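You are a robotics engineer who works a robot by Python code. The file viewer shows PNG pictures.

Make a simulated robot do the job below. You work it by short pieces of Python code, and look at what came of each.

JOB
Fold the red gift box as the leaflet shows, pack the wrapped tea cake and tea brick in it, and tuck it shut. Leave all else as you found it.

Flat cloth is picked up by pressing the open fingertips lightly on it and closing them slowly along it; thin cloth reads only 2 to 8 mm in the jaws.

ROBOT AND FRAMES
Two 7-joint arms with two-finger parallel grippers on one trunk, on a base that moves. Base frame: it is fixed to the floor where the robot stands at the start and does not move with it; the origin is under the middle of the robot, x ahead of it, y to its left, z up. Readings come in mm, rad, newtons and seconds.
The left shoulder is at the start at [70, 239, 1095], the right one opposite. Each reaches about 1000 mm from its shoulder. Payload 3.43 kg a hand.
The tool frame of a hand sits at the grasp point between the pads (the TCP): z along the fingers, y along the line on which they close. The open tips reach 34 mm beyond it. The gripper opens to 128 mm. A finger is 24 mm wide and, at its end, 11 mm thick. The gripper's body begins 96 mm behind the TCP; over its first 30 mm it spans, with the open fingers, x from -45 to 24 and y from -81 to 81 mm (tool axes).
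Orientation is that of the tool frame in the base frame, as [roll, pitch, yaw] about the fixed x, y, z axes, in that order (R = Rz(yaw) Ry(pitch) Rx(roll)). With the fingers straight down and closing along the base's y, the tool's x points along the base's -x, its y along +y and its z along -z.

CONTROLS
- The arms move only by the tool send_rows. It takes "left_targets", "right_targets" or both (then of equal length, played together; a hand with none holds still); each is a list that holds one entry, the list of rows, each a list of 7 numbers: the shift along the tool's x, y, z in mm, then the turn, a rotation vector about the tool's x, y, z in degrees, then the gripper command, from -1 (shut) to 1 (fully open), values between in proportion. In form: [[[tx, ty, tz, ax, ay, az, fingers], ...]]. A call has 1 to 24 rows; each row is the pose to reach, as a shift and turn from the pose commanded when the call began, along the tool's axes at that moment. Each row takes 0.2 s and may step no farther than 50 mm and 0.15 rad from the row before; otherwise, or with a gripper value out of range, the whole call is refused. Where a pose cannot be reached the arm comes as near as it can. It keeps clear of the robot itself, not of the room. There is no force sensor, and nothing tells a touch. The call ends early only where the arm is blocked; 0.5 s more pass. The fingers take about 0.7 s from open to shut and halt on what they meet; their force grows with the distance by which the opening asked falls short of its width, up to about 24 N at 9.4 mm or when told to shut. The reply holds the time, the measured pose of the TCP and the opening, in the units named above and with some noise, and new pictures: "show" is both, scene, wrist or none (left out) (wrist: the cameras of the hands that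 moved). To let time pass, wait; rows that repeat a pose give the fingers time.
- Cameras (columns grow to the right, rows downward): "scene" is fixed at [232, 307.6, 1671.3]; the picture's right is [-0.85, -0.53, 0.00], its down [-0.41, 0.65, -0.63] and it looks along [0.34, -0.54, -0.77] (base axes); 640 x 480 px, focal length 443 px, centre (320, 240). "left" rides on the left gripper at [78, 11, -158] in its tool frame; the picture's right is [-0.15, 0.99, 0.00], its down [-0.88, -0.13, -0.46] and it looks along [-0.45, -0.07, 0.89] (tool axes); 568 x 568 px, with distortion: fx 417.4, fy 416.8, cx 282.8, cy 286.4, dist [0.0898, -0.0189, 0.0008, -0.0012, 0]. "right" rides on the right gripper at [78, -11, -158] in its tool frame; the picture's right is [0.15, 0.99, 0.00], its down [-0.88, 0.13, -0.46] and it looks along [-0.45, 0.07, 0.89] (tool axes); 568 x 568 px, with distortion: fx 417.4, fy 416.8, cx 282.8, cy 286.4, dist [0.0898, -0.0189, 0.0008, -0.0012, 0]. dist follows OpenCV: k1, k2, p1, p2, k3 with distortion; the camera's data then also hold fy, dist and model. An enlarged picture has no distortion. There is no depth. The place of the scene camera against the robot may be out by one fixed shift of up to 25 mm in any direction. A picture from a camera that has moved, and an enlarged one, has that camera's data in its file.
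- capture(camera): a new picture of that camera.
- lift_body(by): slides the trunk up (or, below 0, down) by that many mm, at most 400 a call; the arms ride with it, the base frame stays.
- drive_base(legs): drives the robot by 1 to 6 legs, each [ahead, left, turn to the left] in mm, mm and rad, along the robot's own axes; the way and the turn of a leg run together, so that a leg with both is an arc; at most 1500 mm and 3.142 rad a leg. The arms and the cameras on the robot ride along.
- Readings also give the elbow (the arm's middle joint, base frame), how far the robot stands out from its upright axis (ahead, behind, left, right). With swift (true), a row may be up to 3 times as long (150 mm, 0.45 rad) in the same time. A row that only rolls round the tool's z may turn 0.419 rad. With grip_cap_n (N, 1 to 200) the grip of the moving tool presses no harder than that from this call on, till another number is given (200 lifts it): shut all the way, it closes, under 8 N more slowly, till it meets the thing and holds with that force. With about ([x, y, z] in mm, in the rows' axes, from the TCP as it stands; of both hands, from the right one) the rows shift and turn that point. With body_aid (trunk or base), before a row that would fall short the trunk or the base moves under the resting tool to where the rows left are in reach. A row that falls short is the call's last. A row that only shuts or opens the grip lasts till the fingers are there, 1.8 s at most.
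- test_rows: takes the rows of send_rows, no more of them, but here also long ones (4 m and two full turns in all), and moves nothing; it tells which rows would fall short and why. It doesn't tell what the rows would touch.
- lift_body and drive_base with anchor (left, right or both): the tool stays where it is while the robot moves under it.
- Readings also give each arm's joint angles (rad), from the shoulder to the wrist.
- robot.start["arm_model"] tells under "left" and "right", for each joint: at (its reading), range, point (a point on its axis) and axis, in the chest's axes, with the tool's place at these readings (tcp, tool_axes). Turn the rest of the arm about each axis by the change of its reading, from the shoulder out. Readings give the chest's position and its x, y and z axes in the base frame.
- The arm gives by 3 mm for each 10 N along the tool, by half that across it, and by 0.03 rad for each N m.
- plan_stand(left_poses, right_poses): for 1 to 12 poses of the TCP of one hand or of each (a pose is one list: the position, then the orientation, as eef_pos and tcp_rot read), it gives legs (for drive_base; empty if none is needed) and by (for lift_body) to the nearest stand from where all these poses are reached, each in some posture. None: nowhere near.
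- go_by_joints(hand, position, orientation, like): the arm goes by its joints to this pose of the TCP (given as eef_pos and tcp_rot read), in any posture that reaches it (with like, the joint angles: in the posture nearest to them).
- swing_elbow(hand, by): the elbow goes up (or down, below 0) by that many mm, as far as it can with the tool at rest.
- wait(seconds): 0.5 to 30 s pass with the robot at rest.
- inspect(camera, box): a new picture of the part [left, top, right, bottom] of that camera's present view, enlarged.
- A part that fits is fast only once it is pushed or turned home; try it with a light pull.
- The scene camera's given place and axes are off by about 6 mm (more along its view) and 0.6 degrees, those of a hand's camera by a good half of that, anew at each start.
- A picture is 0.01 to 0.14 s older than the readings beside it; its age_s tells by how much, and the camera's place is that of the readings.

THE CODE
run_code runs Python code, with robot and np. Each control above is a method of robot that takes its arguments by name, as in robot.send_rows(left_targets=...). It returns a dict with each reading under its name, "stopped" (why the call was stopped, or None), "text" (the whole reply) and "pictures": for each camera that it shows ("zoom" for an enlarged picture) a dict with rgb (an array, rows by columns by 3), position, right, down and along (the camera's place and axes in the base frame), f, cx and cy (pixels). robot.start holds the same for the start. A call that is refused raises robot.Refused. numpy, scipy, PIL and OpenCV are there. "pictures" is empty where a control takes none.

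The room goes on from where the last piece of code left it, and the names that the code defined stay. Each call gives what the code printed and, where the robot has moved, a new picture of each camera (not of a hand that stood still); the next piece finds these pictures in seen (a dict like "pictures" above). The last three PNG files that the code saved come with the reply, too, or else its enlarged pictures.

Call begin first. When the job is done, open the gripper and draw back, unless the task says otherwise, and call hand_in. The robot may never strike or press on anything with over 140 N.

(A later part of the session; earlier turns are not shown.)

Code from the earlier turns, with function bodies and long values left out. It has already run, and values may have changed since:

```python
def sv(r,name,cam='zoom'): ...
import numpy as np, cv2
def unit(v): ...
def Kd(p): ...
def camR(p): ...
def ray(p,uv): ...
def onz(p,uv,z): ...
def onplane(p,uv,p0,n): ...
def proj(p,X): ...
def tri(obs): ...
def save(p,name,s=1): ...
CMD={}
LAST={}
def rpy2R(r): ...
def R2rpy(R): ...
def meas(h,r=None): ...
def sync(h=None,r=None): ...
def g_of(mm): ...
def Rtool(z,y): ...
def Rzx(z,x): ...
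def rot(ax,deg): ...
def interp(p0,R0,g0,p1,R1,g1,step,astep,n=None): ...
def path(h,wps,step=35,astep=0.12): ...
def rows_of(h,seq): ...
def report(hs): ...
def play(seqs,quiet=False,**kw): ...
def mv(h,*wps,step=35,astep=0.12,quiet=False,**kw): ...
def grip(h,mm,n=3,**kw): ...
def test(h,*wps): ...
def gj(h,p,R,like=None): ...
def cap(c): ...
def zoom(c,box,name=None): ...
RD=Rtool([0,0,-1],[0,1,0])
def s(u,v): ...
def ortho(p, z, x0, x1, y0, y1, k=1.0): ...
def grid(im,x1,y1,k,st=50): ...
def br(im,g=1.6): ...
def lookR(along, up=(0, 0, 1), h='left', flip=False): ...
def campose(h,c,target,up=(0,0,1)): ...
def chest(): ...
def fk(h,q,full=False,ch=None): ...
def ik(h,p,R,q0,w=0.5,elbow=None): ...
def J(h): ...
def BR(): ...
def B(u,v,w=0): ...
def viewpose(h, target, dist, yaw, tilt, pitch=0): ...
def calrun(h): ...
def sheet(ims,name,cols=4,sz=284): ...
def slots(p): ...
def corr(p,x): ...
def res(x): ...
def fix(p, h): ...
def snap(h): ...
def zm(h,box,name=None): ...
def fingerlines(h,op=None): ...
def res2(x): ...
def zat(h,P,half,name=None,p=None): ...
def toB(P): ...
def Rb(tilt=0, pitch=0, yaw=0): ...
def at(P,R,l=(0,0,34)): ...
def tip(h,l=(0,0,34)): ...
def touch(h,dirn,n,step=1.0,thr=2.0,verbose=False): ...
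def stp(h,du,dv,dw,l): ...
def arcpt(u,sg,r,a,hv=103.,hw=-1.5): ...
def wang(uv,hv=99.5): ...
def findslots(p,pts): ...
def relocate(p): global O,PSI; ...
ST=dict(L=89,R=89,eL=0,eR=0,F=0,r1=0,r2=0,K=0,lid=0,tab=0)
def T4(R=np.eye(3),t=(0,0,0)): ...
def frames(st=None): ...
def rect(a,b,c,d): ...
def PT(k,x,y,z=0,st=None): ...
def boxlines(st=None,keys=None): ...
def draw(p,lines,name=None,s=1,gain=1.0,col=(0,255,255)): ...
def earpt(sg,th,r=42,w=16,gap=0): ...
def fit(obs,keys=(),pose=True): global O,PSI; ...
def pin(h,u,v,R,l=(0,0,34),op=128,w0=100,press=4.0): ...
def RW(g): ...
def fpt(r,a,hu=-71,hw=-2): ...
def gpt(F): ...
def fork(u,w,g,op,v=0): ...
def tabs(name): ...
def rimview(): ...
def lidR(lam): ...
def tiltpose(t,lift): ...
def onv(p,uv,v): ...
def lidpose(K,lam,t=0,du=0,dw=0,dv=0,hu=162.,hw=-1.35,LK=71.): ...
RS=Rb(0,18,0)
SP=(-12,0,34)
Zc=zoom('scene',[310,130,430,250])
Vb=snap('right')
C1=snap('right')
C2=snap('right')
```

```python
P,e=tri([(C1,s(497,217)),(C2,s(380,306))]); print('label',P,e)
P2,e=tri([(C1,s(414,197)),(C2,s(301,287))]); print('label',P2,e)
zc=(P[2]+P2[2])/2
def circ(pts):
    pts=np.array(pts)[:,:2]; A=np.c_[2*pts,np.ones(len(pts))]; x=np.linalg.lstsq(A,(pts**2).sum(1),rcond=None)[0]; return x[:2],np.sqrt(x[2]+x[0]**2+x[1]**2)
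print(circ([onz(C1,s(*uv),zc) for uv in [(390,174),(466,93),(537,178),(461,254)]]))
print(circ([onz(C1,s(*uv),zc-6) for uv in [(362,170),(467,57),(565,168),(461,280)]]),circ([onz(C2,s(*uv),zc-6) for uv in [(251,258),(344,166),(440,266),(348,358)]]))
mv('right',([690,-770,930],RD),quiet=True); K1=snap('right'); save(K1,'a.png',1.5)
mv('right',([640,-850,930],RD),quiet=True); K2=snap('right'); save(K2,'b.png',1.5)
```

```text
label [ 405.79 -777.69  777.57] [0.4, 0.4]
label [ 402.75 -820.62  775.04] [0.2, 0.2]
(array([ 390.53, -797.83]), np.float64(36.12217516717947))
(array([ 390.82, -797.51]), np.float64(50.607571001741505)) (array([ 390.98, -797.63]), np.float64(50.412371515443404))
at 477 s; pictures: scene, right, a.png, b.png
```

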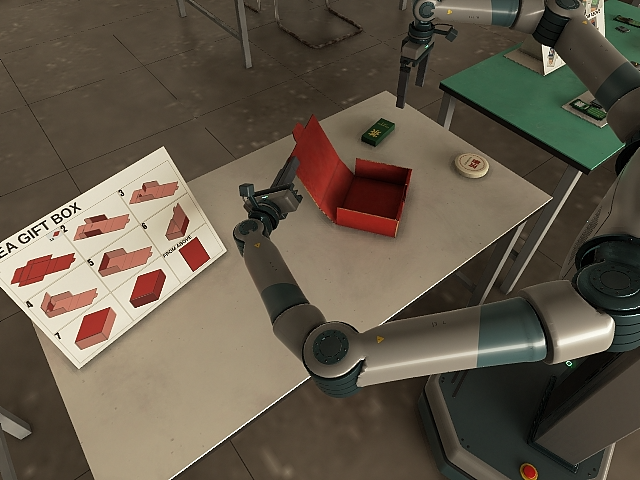

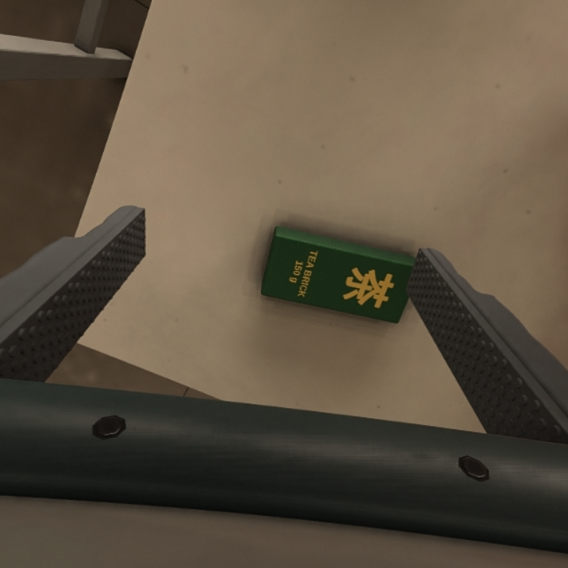

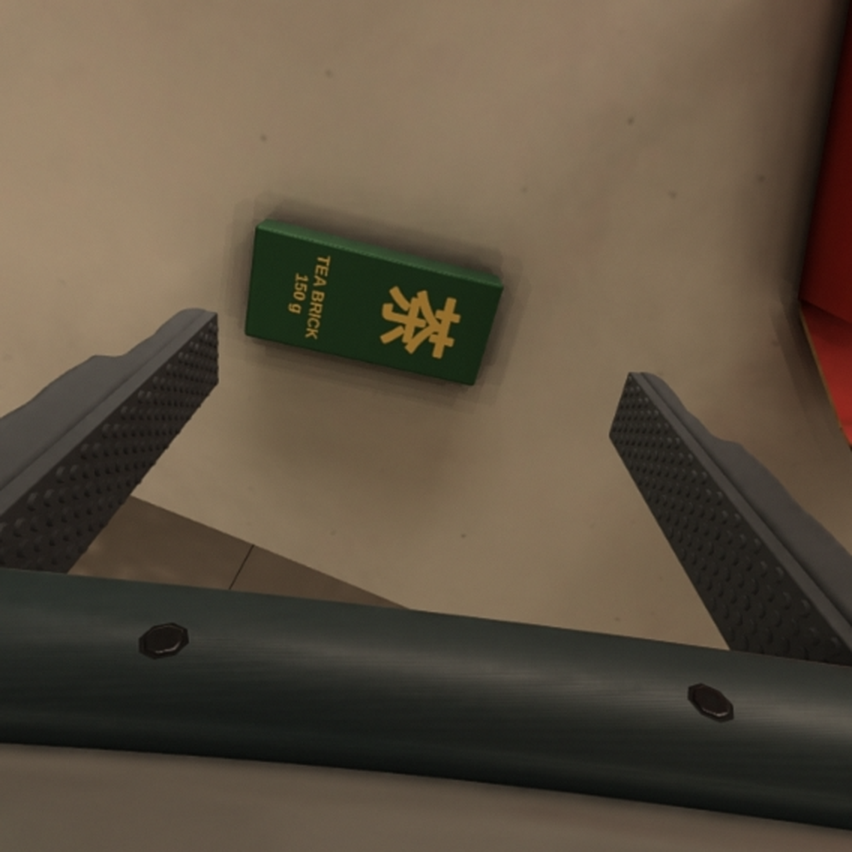

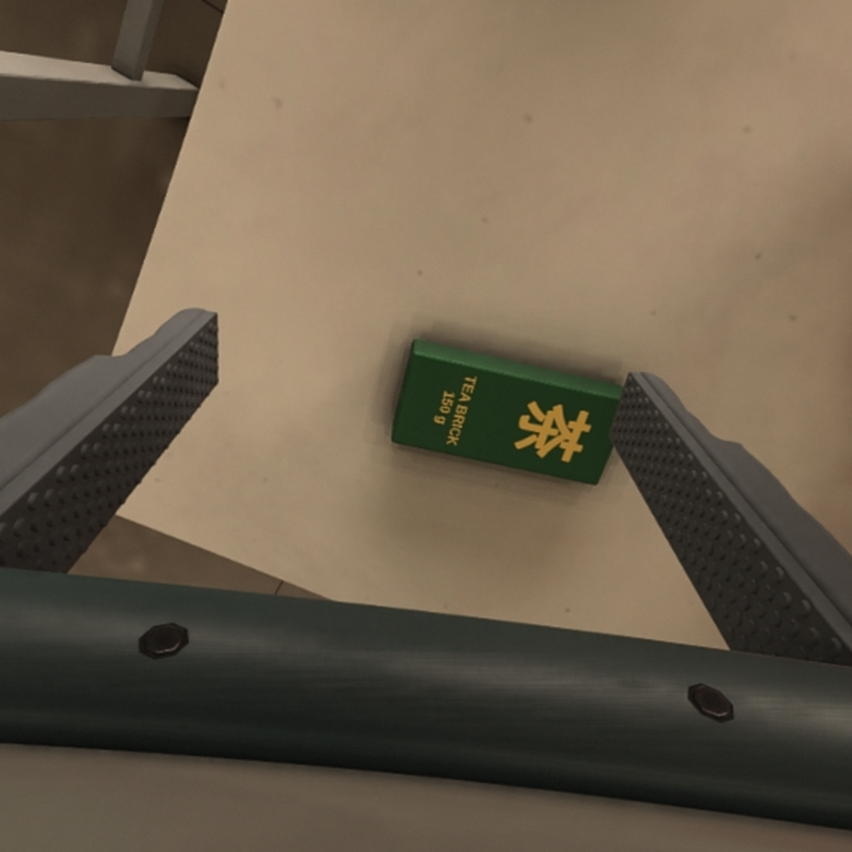

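```python
bp=[]
for a,b in (((245,334),(391,441)),((473,385),(597,485)),((257,227),(412,353))):
    P,e=tri([(K1,s(*a)),(K2,s(*b))]); print(P,e); bp.append(P)
zb=np.mean([p[2] for p in bp])
cs=np.array([onz(K1,s(*uv),zb) for uv in [(245,334),(473,385),(503,288),(257,227)]]); print(cs,cs.mean(0),np.linalg.norm(cs[0]-cs[1]),np.linalg.norm(cs[1]-cs[2]))
BRK=cs.mean(0); dL=unit((cs[1]-cs[0])+(cs[2]-cs[3])); print('brick long axis yaw',np.degrees(np.arctan2(dL[1],dL[0])))
fit([(Vb,s(245,437),('base',161.5,-101.5)),(Vb,s(560,475),('base',161.5,101.5)),(Vb,s(213,490),('R',160,-65.5)),(Vb,s(584,531),('L',160,65.5)),(Vb,s(212,165),('R',3,-65.5)),(Vb,s(678,240),('L',3,65.5)),(Vb,s(206,157),('F',-68,-102)),(Vb,s(684,232),('F',-68,102))],keys=('L','R','F'))
```

```text
[ 726.98 -853.89  777.17] [1.0, 1.0]
[ 736.02 -736.35  780.87] [0.9, 0.9]
[ 674.98 -849.41  776.42] [1.3, 1.3]
[[ 725.7  -853.06  778.15]
 [ 736.27 -735.5   778.15]
 [ 684.22 -730.35  778.15]
 [ 673.55 -848.29  778.15]] [ 704.93 -791.8   778.15] 118.04051673399535 52.30798761676833
brick long axis yaw 84.84608048166513
O [ 490.72 -520.29  762.  ] psi 15.19 {'L': 90.4, 'R': 90.5, 'eL': 90, 'eR': 90, 'F': 89.0, 'r1': 90, 'r2': 90, 'K': 52, 'lid': 8, 'tab': 0} res [2.1 1.5 1.5 0.4 2.3 0.6 0.2 0.9]
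at 477 s; pictures: none, as the robot has not moved
```

```python
def mvc(h,p,R,n=2,tol=0.9,step=20):
    # move, then trim by the measured error
    p=np.array(p,float); mv(h,(p,R),step=step,quiet=True)
    for i in range(n):
        e=meas(h)[0]-p
        if np.linalg.norm(e)<tol: break
        mv(h,(CMD[h][0]-0.8*e,R),quiet=True)
    print(h,'off target',meas(h)[0]-p)
CK=np.array([390.8,-797.6,0]); RC=Rb(0,0,-90)
mv('right',(CK+[0,0,900],RC,128),astep=0.14,quiet=True)
mv('right',(CK+[0,0,830],RC),quiet=True)
V=snap('right'); draw(V,[[CK+[50.5*np.cos(t),50.5*np.sin(t),770] for t in np.linspace(0,6.29,25)]],'a.png',1.2)
mvc('right',CK+[0,0,797],RC,step=10)
grip('right',108,n=2); grip('right',0,n=4,grip_cap_n=14)
```

```text
right off target [0.7 0.1 0.3]
right at [ 392.  -797.7  797.5] err [-0.08  1.98 -0.14] rot err [ 0.11  0.24 -0.05] open 107.8
right at [ 391.6 -797.5  797.8] err [-0.48  2.18  0.16] rot err [-0.06  0.02 -0.16] open 99.0
at 485 s; pictures: scene, right, a.png
```

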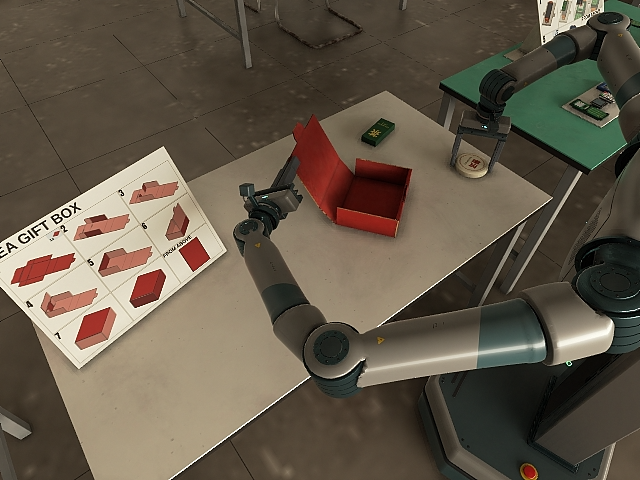

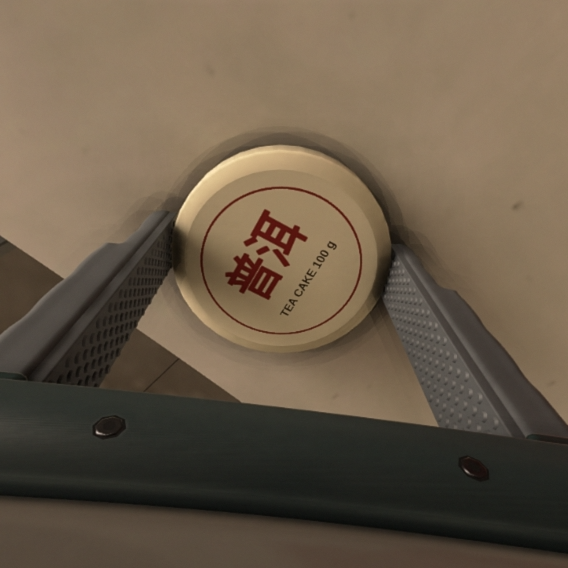

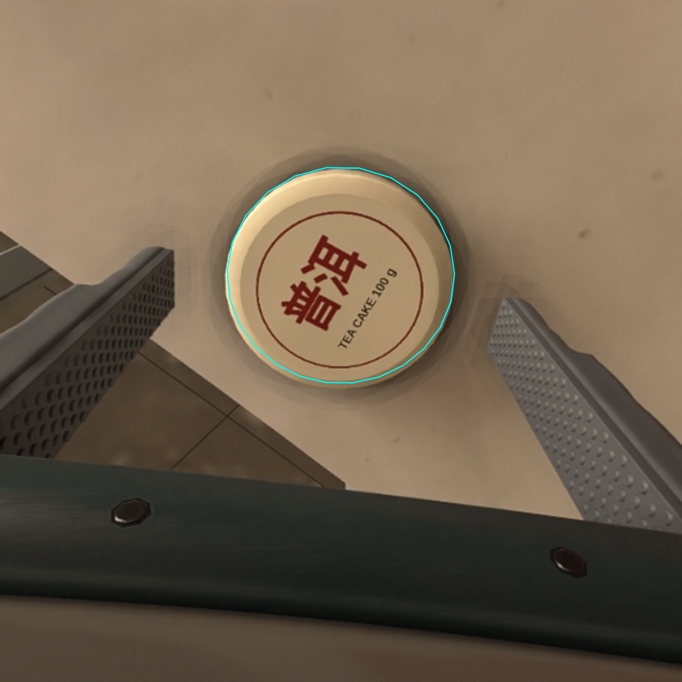

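```python
mv('right',(CMD['right'][0]+[0,0,30],),step=10,quiet=True)
mv('right',(CK+[0,0,905],),(B(89,44,143),RC),step=25,quiet=True)
mvc('right',B(89,44,118),RC)
V=snap('right'); draw(V,boxlines(keys=('base','L','R','F','K'))+[[B(89+50*np.cos(t),44+50*np.sin(t),0) for t in np.linspace(0,6.29,25)]],'a.png',1.5,1.3); print(LAST['r']['right_opening'])
```

```text
right off target [ 2.01 -0.18  0.7 ]
99.0
at 493 s; pictures: scene, right, a.png
```

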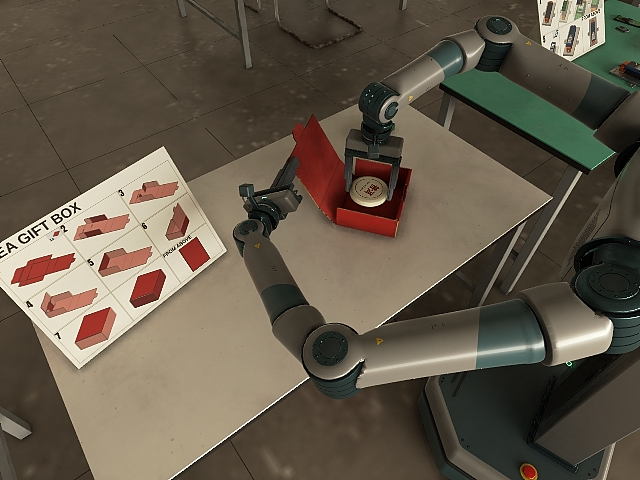

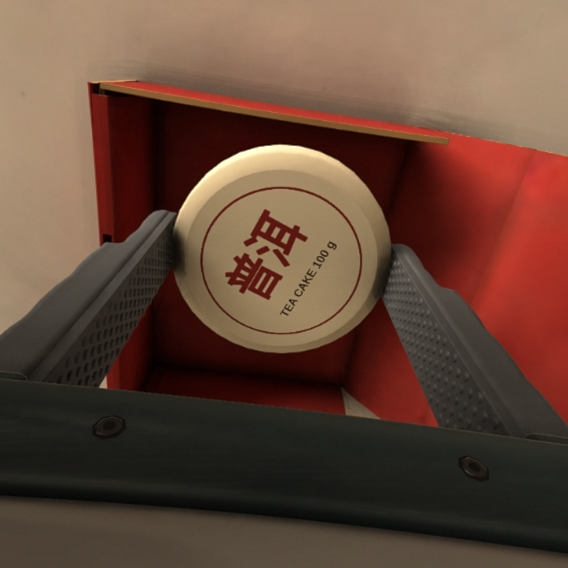

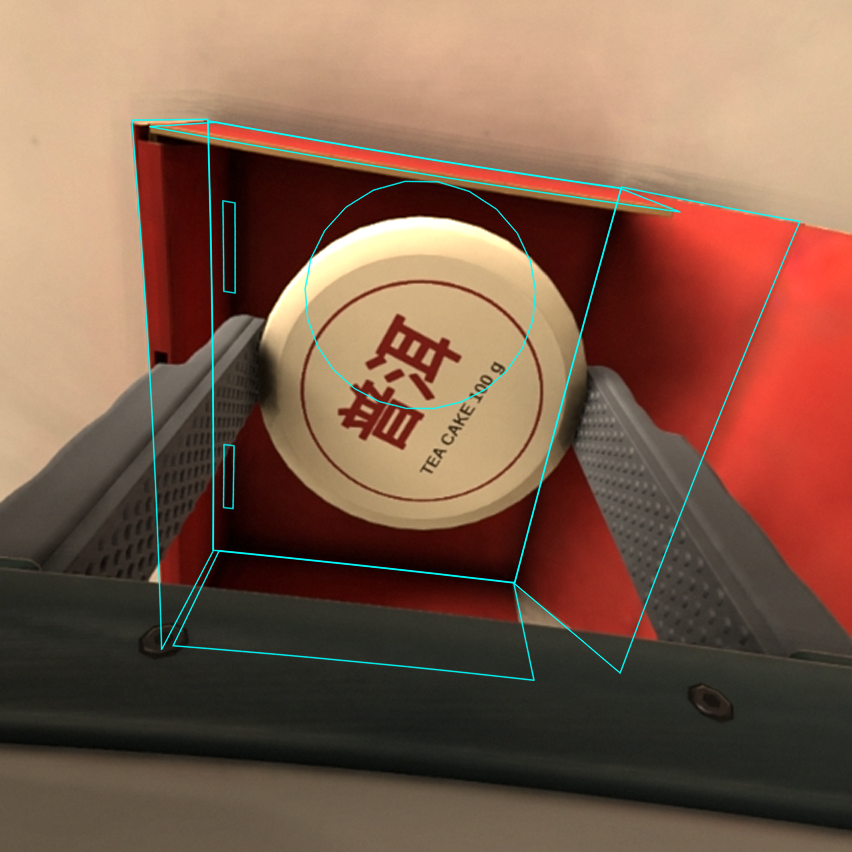

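```python
mv('right',(B(88,42.5,60),RC),step=10)
mv('right',(B(88,43,41),RC),step=5)
for i in range(4):
    stp('right',0,0,-1.2,(0,0,0))
    if meas('right')[0][2]-CMD['right'][0][2]>0.3: break
grip('right',107,n=3,grip_cap_n=200)
mv('right',(CMD['right'][0]+[0,0,30],),step=8,quiet=True)
mv('right',(B(88,43,140),),quiet=True)
V=snap('right'); save(br(V['rgb'],1.3),'a.png',1.2)
```

```text
right at [ 563.6 -453.8  822.2] err [-0.91  2.43  0.2 ] rot err [ 0.04 -0.14 -0.11] open 99.0
right at [ 563.6 -453.8  802.6] err [-0.78  1.94 -0.4 ] rot err [ 0.01 -0.03 -0.11] open 99.0
cmd [88.  43.  39.8] meas [87.37 45.19 39.2 ] 99.0
cmd [88.  43.  38.6] meas [88.13 44.56 38.9 ] 99.0
right at [ 563.1 -452.6  798.7] err [-1.28  3.14 -1.9 ] rot err [-0.08  0.07 -0.11] open 106.8
at 500 s; pictures: scene, right, a.png
```

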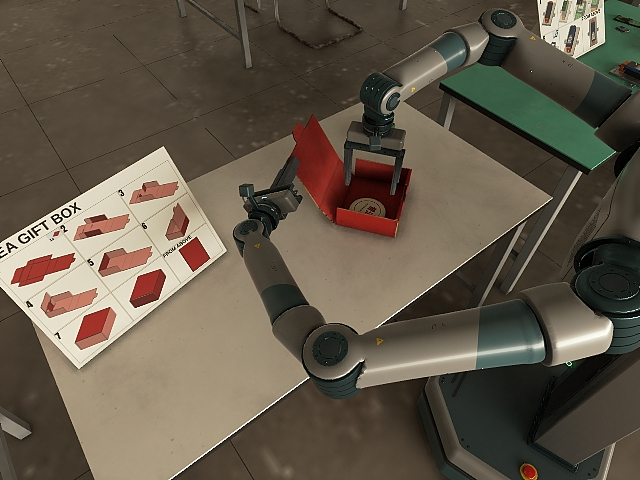

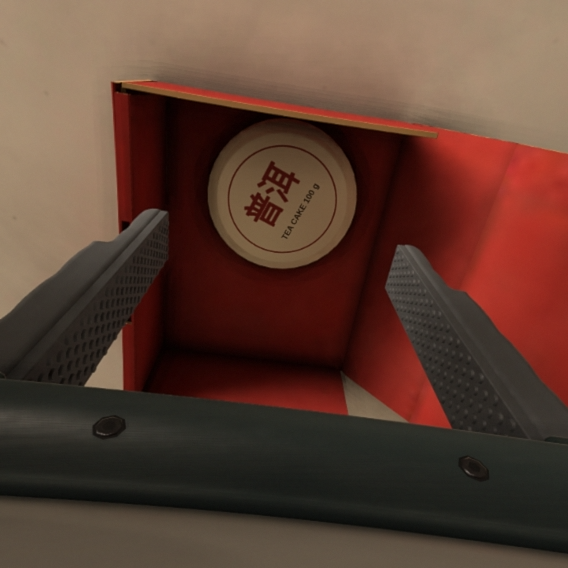

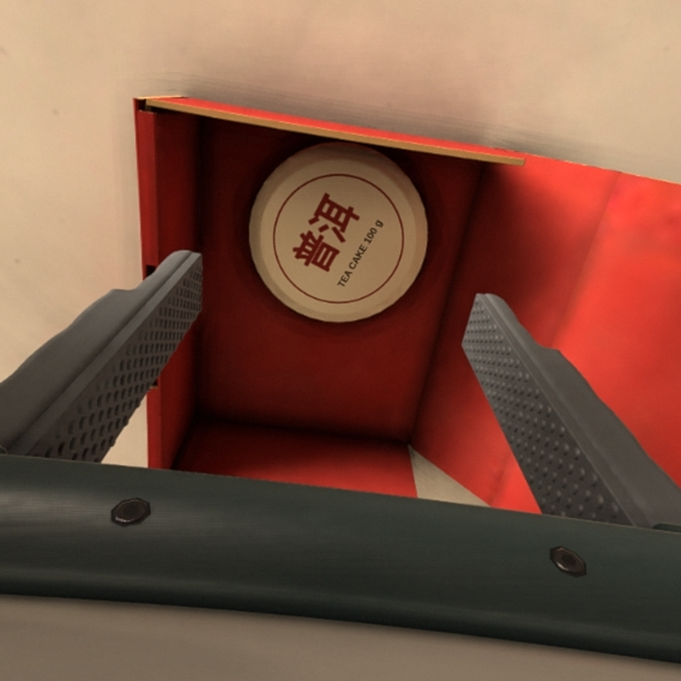

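```python
BK=np.array([704.9,-791.8,0]); RK=rot([0,0,1],-95.15)@RD
mv('right',(B(70,-150,160),RC,80),(BK+[0,0,900],RK),(BK+[0,0,835],RK),quiet=True)
V=snap('right'); draw(V,[np.vstack([cs,cs[:1]])]+fingerlines('right'),'a.png',1.2)
mvc('right',BK+[0,0,797],RK,step=10)
grip('right',60,n=2); grip('right',0,n=4,grip_cap_n=14)
```

```text
right off target [-0.5  0.6 -0.4]
right at [ 704.7 -791.7  796.5] err [-0.2  0.1 -0.5] rot err [ 0.17  0.02 -0.17] open 60.2
right at [ 704.9 -791.6  796.5] err [ 0.   0.2 -0.5] rot err [ 0.17  0.02 -0.17] open 54.8
at 507 s; pictures: scene, right, a.png
```

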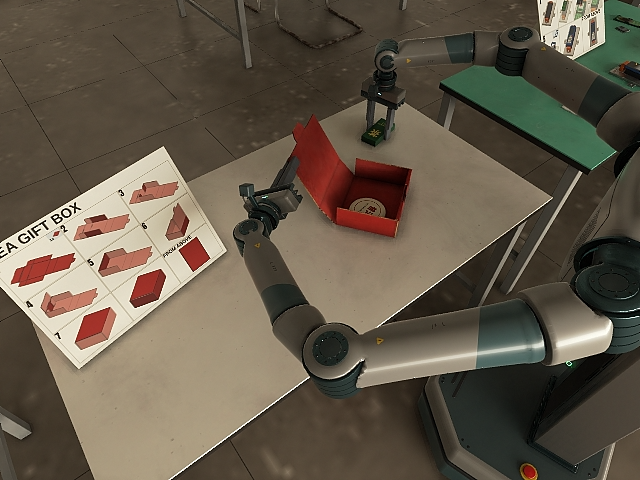

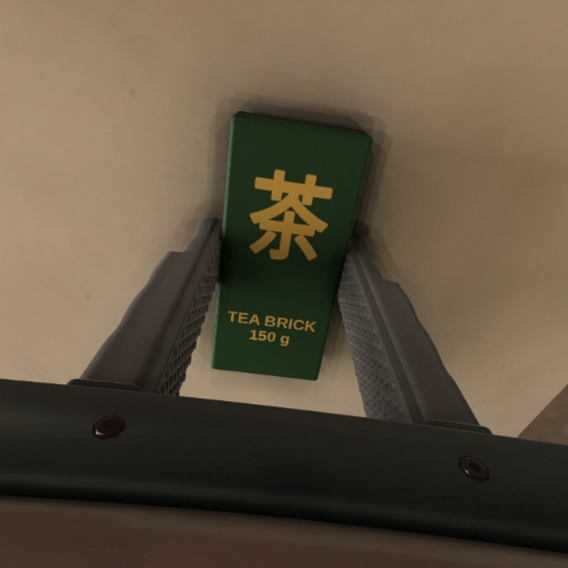

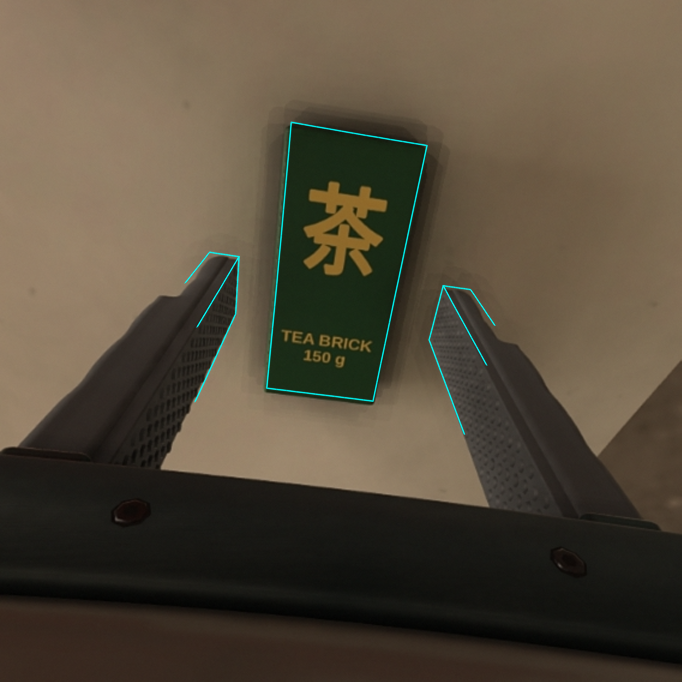

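```python
mv('right',(CMD['right'][0]+[0,0,30],),step=10,quiet=True)
mv('right',(BK+[0,0,905],),(B(70,-190,150),Rb(0,0,-30)),(B(84,-50,145),Rb(0)),step=25,quiet=True)
mvc('right',B(84,-49.5,116),Rb(0))
V=snap('right'); draw(V,boxlines(keys=('base','L','R','F','K'))+[[B(84+a,-49.5+b,0) for a,b in rect(-59,59,-27.5,27.5)]],'a.png',1.5,1.3); print(LAST['r']['right_opening'])
```

```text
right off target [ 0.45 -0.74  0.5 ]
54.8
at 515 s; pictures: scene, right, a.png
```

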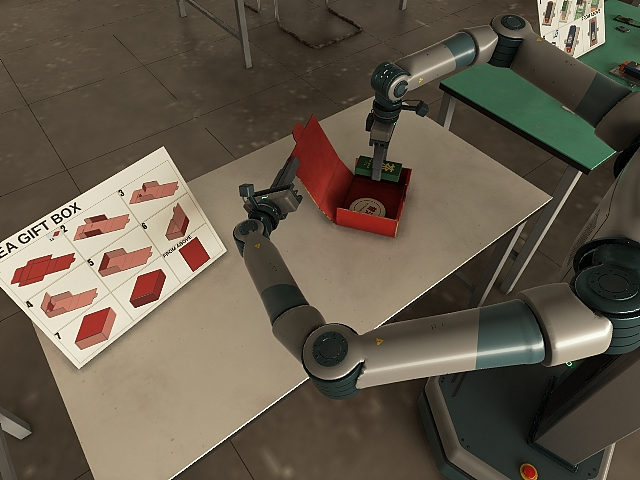

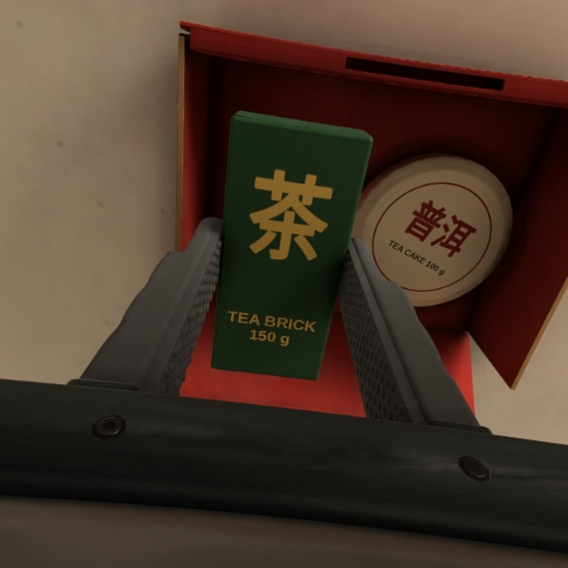

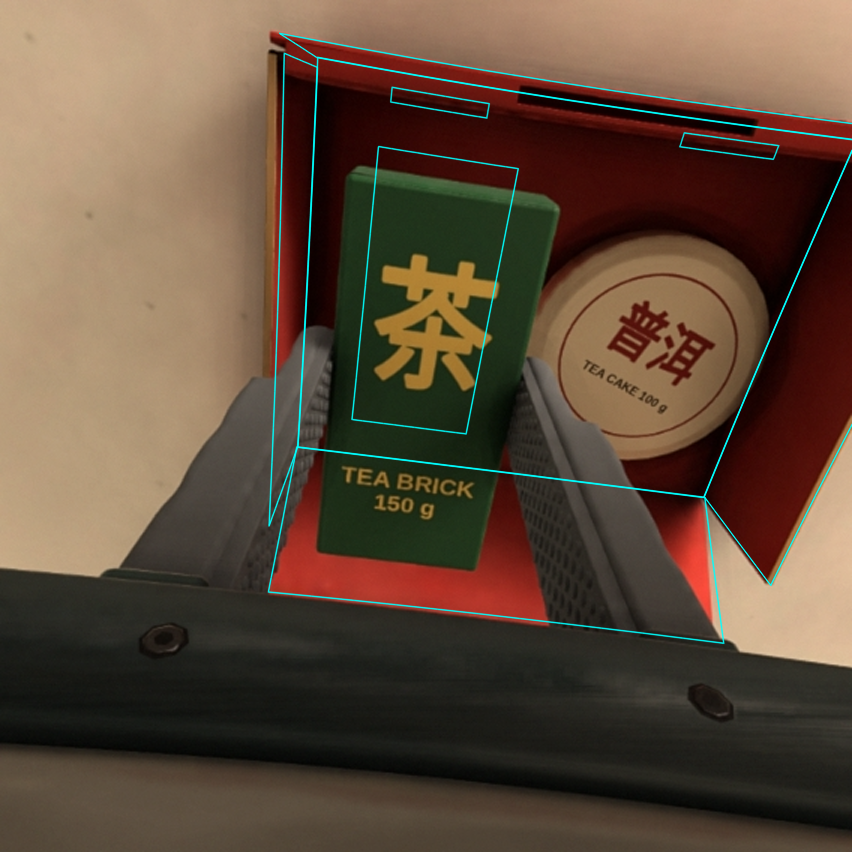

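```python
off=CMD['right'][0]-B(84,-49.5,116); print(off)
mv('right',(B(84,-50,60)+off,),step=10)
mv('right',(B(84,-50,41)+off,),step=5)
for i in range(5):
    stp('right',0,0,-1.2,(0,0,0))
    if tip('right',(0,0,0))[2]<37.3 or meas('right')[0][2]-CMD['right'][0][2]>1.0: break
grip('right',61,n=3,grip_cap_n=200)
mv('right',(CMD['right'][0]+[0,0,30],),step=8,quiet=True)
mv('right',(B(84,-50,140),),(B(50,0,190),None,128),quiet=True)
Vb=snap('right'); save(br(Vb['rgb'],1.3),'a.png',1.5)
```

```text
[ 1.05 -2.02  0.  ]
right at [ 585.8 -548.   820.9] err [-0.13  0.56 -1.1 ] rot err [-0.02 -0.06 -0.2 ] open 54.8
right at [ 585.9 -548.3  802.8] err [-0.03  0.26 -0.2 ] rot err [-0.02 -0.06 -0.2 ] open 54.8
cmd [ 84.5 -52.2  39.8] meas [ 85.62 -51.33  38.6 ] 54.8
cmd [ 84.5 -52.2  38.6] meas [ 85.55 -51.21  38.5 ] 54.8
cmd [ 84.5 -52.2  37.4] meas [ 84.51 -51.23  37.1 ] 54.8
right at [ 585.9 -547.5  799.1] err [-0.03  1.06 -0.3 ] rot err [-0.05  0.05 -0.31] open 60.6
at 523 s; pictures: scene, right, a.png
```

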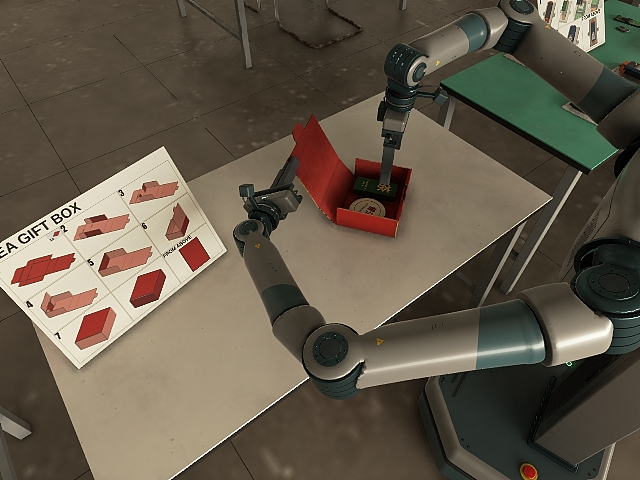

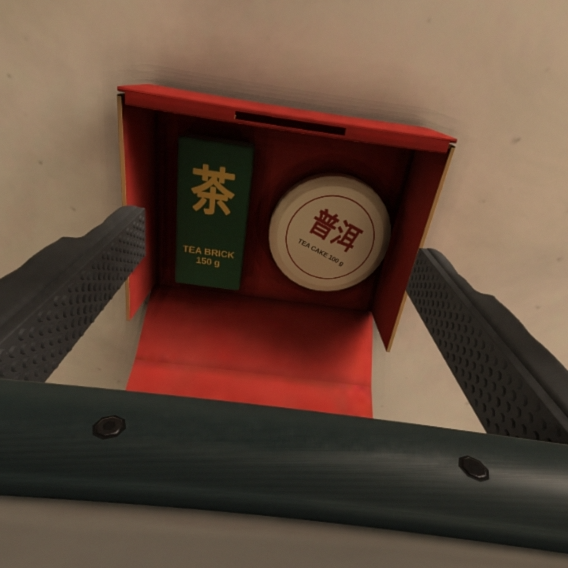

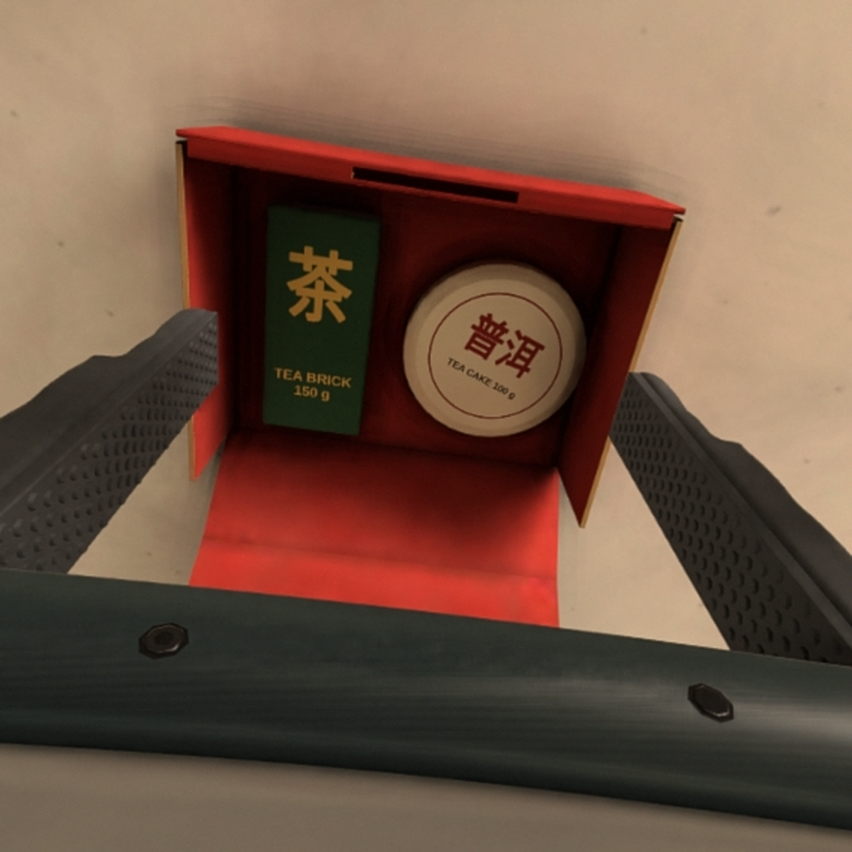

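```python
mv('right',(B(-10,-60,300),Rb(0,10),0),quiet=True)
mv('left',*[lidpose(K,l,dw=-1) for K,l in ((56,68),(60,78),(64,88),(68,98),(70,105))],step=12)
print(J('left'),LAST['r']['left_elbow'])
pL,RLm=meas('left')
HG=toB(pL+RLm@np.array([18.2,0,109])); print('tab hinge',HG)
VL=snap('left'); ZT=zat('left',pL+RLm@np.array([25,10,100]),70,p=VL); draw(ZT,[[B(*HG)+BR()[:,1]*30],[pL+RLm@np.array([48,0,90])]],'a.png',1.3,1.2)
RT=Rb(0,20,0)
def tabpush(phi,gap=0,lam=105,r=None):
    th=np.radians(lam+phi); d=np.array([np.cos(th),np.sin(th)]); n=np.array([np.sin(th),-np.cos(th)]); e=np.array([np.cos(np.radians(20)),np.sin(np.radians(20))])
    if lam+phi<195: c=HG[[0,2]]+d*(r or np.interp(lam+phi,[110,185],[19,25]))+n*(1.35+gap)+12*e
    else: c=HG[[0,2]]+d*(r or 19)+n*(1.35+gap)-12*e
    return at(B(c[0],HG[1],c[1]),RT)
wp=[(tabpush(5,12)[0]+[0,0,45],RT),tabpush(5,12)]+[tabpush(f) for f in (5,20,35,50,65,80,95,110,125,140)]
print(test('right',*wp)); print([toB(w[0]).round().tolist() for w in wp])
```

```text
left at [ 605.9 -374.   963.7] err [-0.58  1.93  0.17] rot err [-0.07  0.16  0.24] open 2.0
[ 1.11  0.94 -1.21  1.84 -0.38  0.4  -1.71] [306.5, 97.5, 958.3]
tab hinge [145.29   2.   219.34]
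every row is in reach
[[151.0, 2.0, 323.0], [151.0, 2.0, 278.0], [140.0, 2.0, 274.0], [134.0, 2.0, 273.0], [129.0, 2.0, 270.0], [125.0, 2.0, 266.0], [122.0, 2.0, 261.0], [120.0, 2.0, 255.0], [104.0, 2.0, 242.0], [106.0, 2.0, 237.0], [109.0, 2.0, 234.0], [113.0, 2.0, 231.0]]
at 528 s; pictures: scene, right, left, a.png
```

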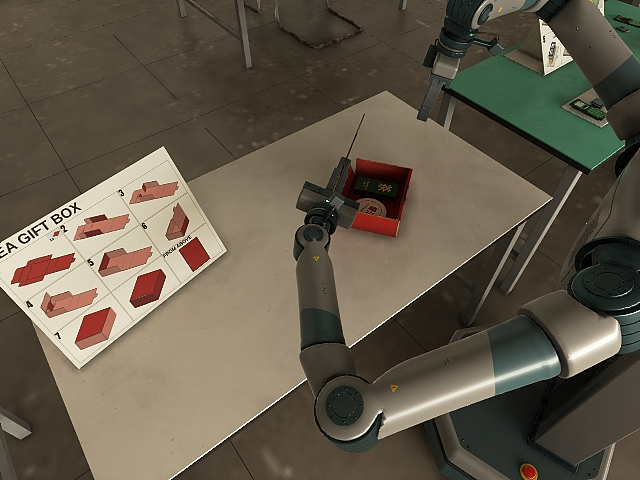

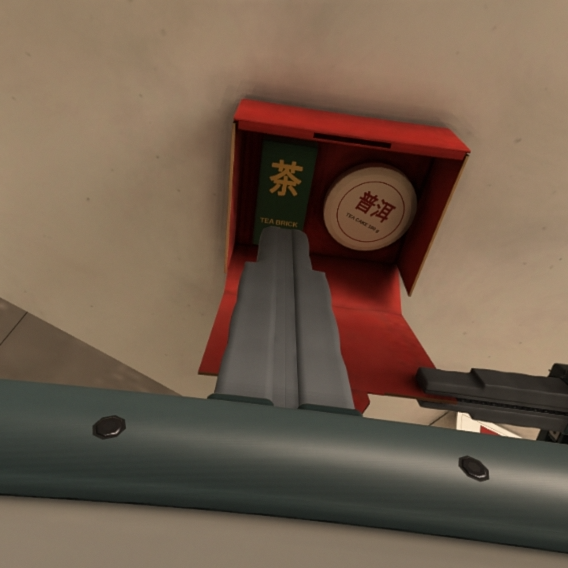

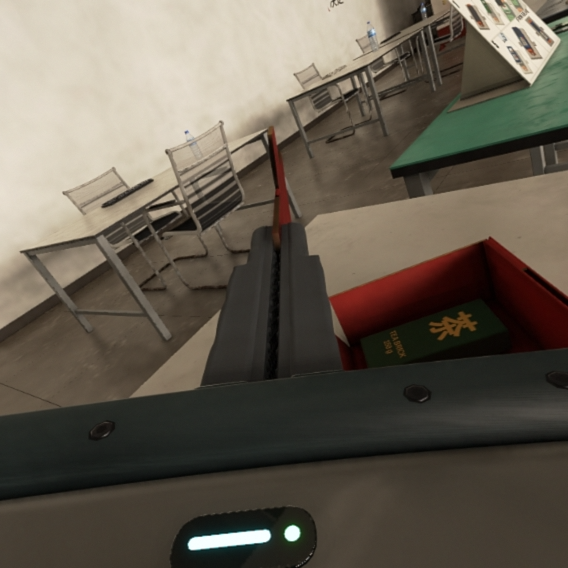

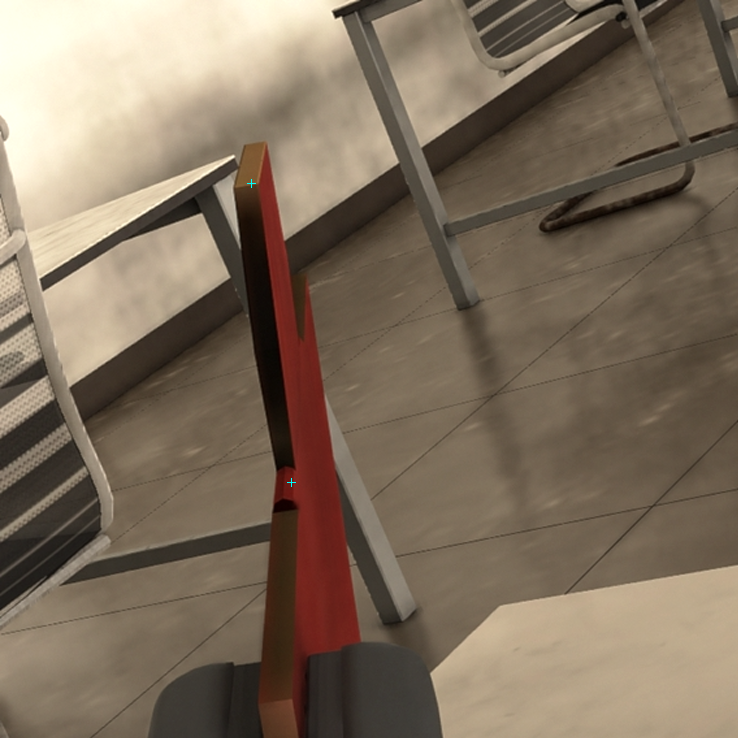

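```python
def tabview(name=None):
    p,R=meas('left'); V=snap('left'); z=zat('left',p+R@np.array([22,12,95]),60,p=V)
    L=[[p+R@np.array([18.2,0,90]),p+R@np.array([18.2+30*np.cos(t),30*np.sin(t),90])] for t in np.radians([60,90,120,150])]
    return draw(z,L,name,1,1.2),z
mv('right',(B(60,0,335),RT),wp[0],quiet=True)
mv('right',wp[1],step=12)
mv('right',*wp[2:7],step=4); a,_=tabview()
mv('right',*wp[7:10],step=4); b,_=tabview(); save(np.hstack([a,b]),'a.png',1.2)
```

```text
right at [ 634.6 -477.9 1041.2] err [-1.31  0.91  1.38] rot err [ 0.13 -0.14 -0.28] open 0.0
right at [ 607.2 -485.9 1023.4] err [-0.48  0.57  0.54] rot err [ 0.16 -0.25 -0.28] open 0.0
right at [ 592.4 -488.7  999.5] err [-0.14  1.88  0.1 ] rot err [ 0.13 -0.14 -0.28] open 0.0
at 536 s; pictures: scene, right, a.png
```

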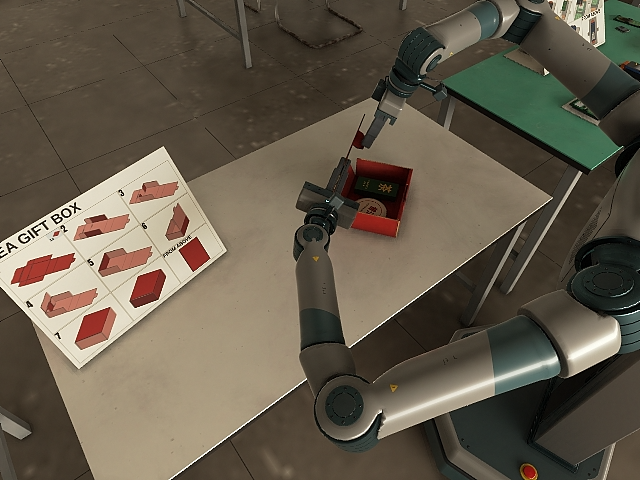

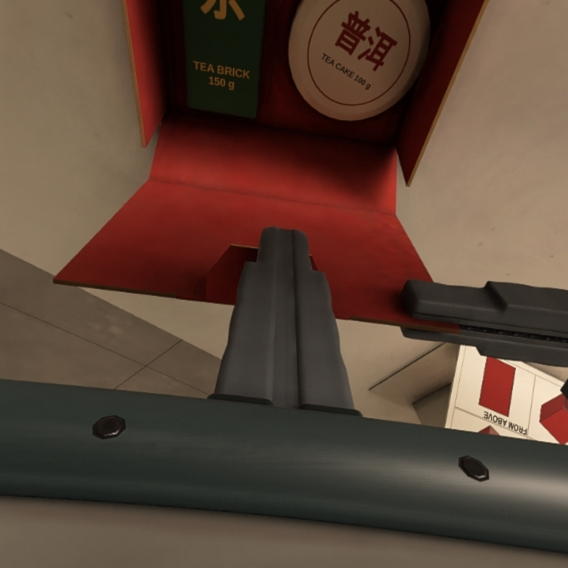

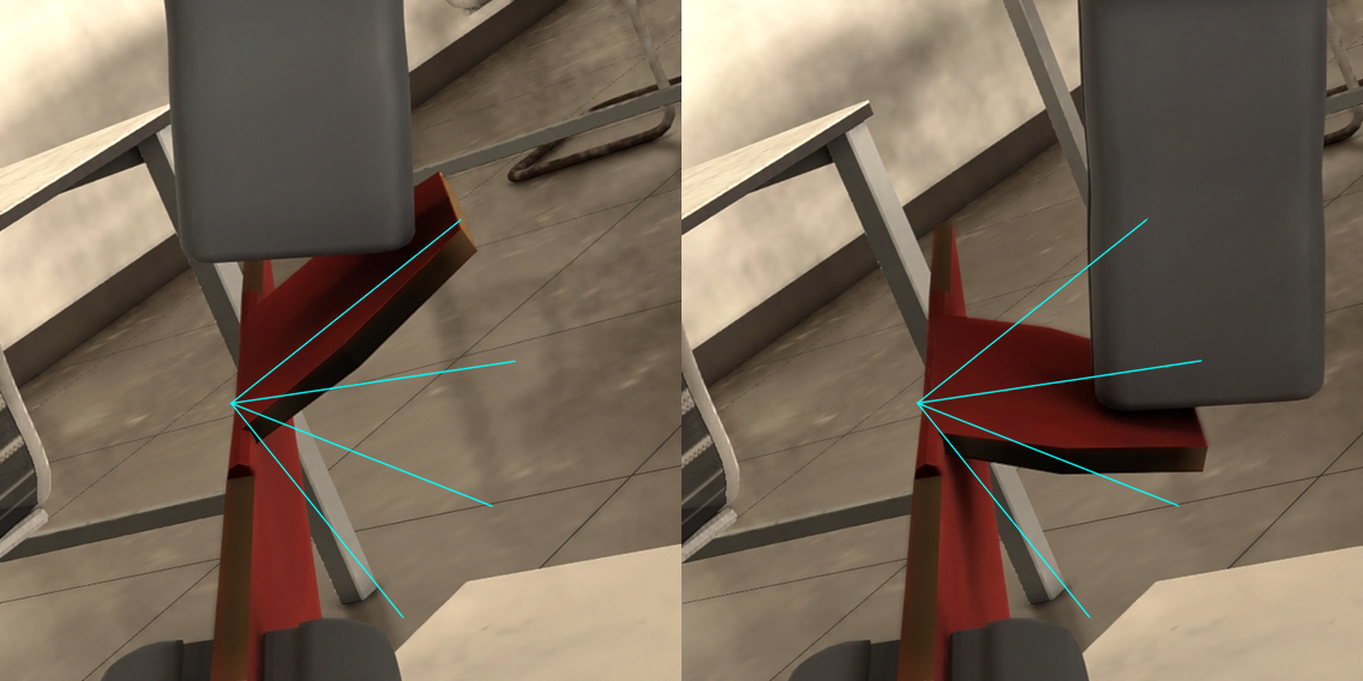

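```python
mv('right',tabpush(125),tabpush(141),step=2); a,_=tabview()
mv('right',tabpush(110),tabpush(95,8),(tabpush(95,8)[0]+[0,0,20],RT),step=6,quiet=True); robot.wait(seconds=1); b,ZT=tabview(); save(np.hstack([a,b]),'a.png',1.2)
```

```text
right at [ 599.8 -485.2  992. ] err [ 0.14  3.45 -0.38] rot err [-0.01  0.18 -0.3 ] open 0.0
at 540 s; pictures: scene, right, a.png
```

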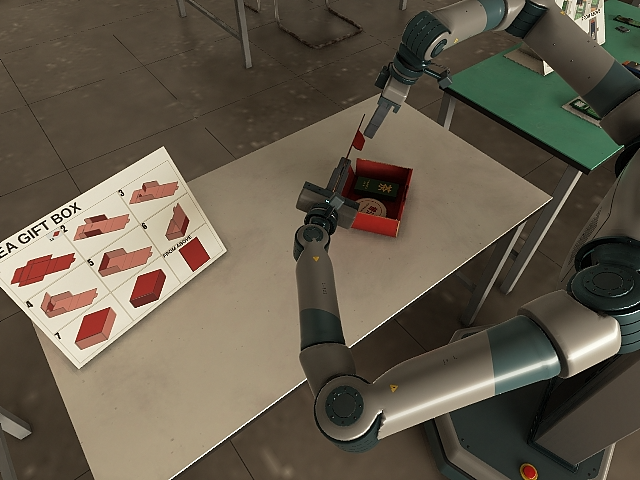

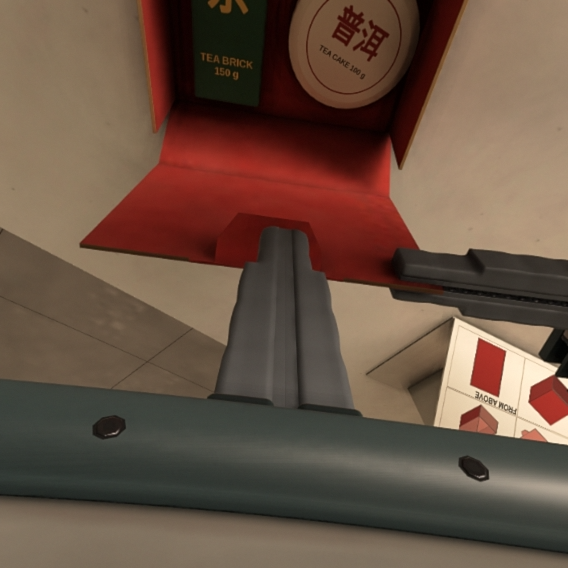

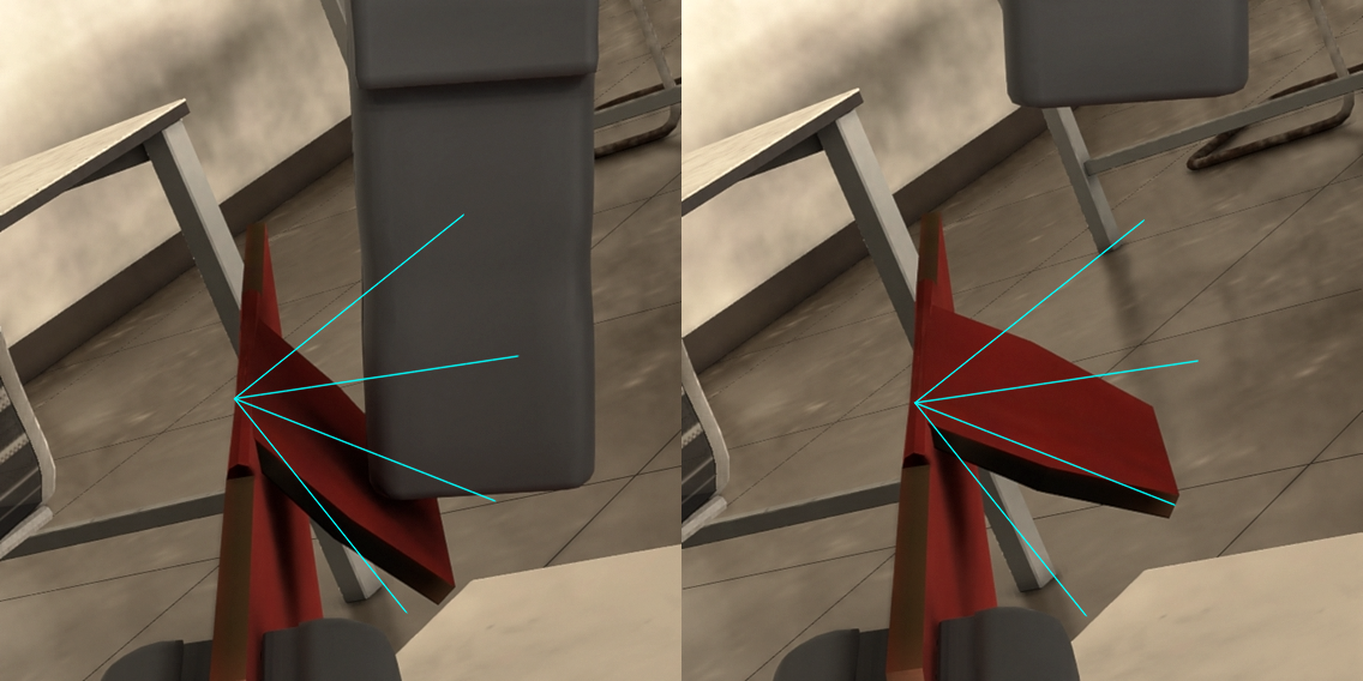

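```python
mv('right',(B(20,0,300),RT),quiet=True)
mv('left',*[lidpose(K,l,dw=-1) for K,l in ((68,98),(64,88),(60,78),(55,68),(52,60))],step=12)
pL,RLm=meas('left'); HG=toB(pL+RLm@np.array([18.2,0,109])); print('tab hinge',HG)
RU=Rb(0,68,0)
def tablift(phi,r=20,lam=60):
    th=np.radians(lam+phi); d=np.array([np.cos(th),np.sin(th)]); n=np.array([np.sin(th),-np.cos(th)])
    c=HG[[0,2]]+d*r-n*1.35
    return at(B(c[0],0,c[1]),RU,(-12,0,34))
pre=(tablift(148)[0]-RU[:,2]*45,RU)
print(test('right',(B(130,0,260),Rb(0,45)),pre,tablift(148),tablift(85)))
mv('right',(B(130,0,260),Rb(0,45)),pre); print(J('right'),LAST['r']['right_elbow'])
mv('right',tablift(148),step=8); a,_=tabview(); save(a,'a.png',1.2)
```

```text
left at [ 729.3 -342.1  938.3] err [ 0.08  0.51 -0.27] rot err [-0.14 -0.21 -0.11] open 2.0
tab hinge [285.77   0.51 192.46]
every row is in reach
right at [ 674.2 -469.   961.8] err [-0.85  1.26 -0.54] rot err [-0.01  0.1  -0.22] open 0.0
[ 1.66  0.41 -1.73  1.99 -2.76  1.23 -1.55] [407.1, -856.3, 1101.6]
right at [ 713.5 -458.6  943.8] err [-1.82  0.73 -1.68] rot err [-0.09  0.2  -0.23] open 0.0
at 549 s; pictures: scene, right, left, a.png
```

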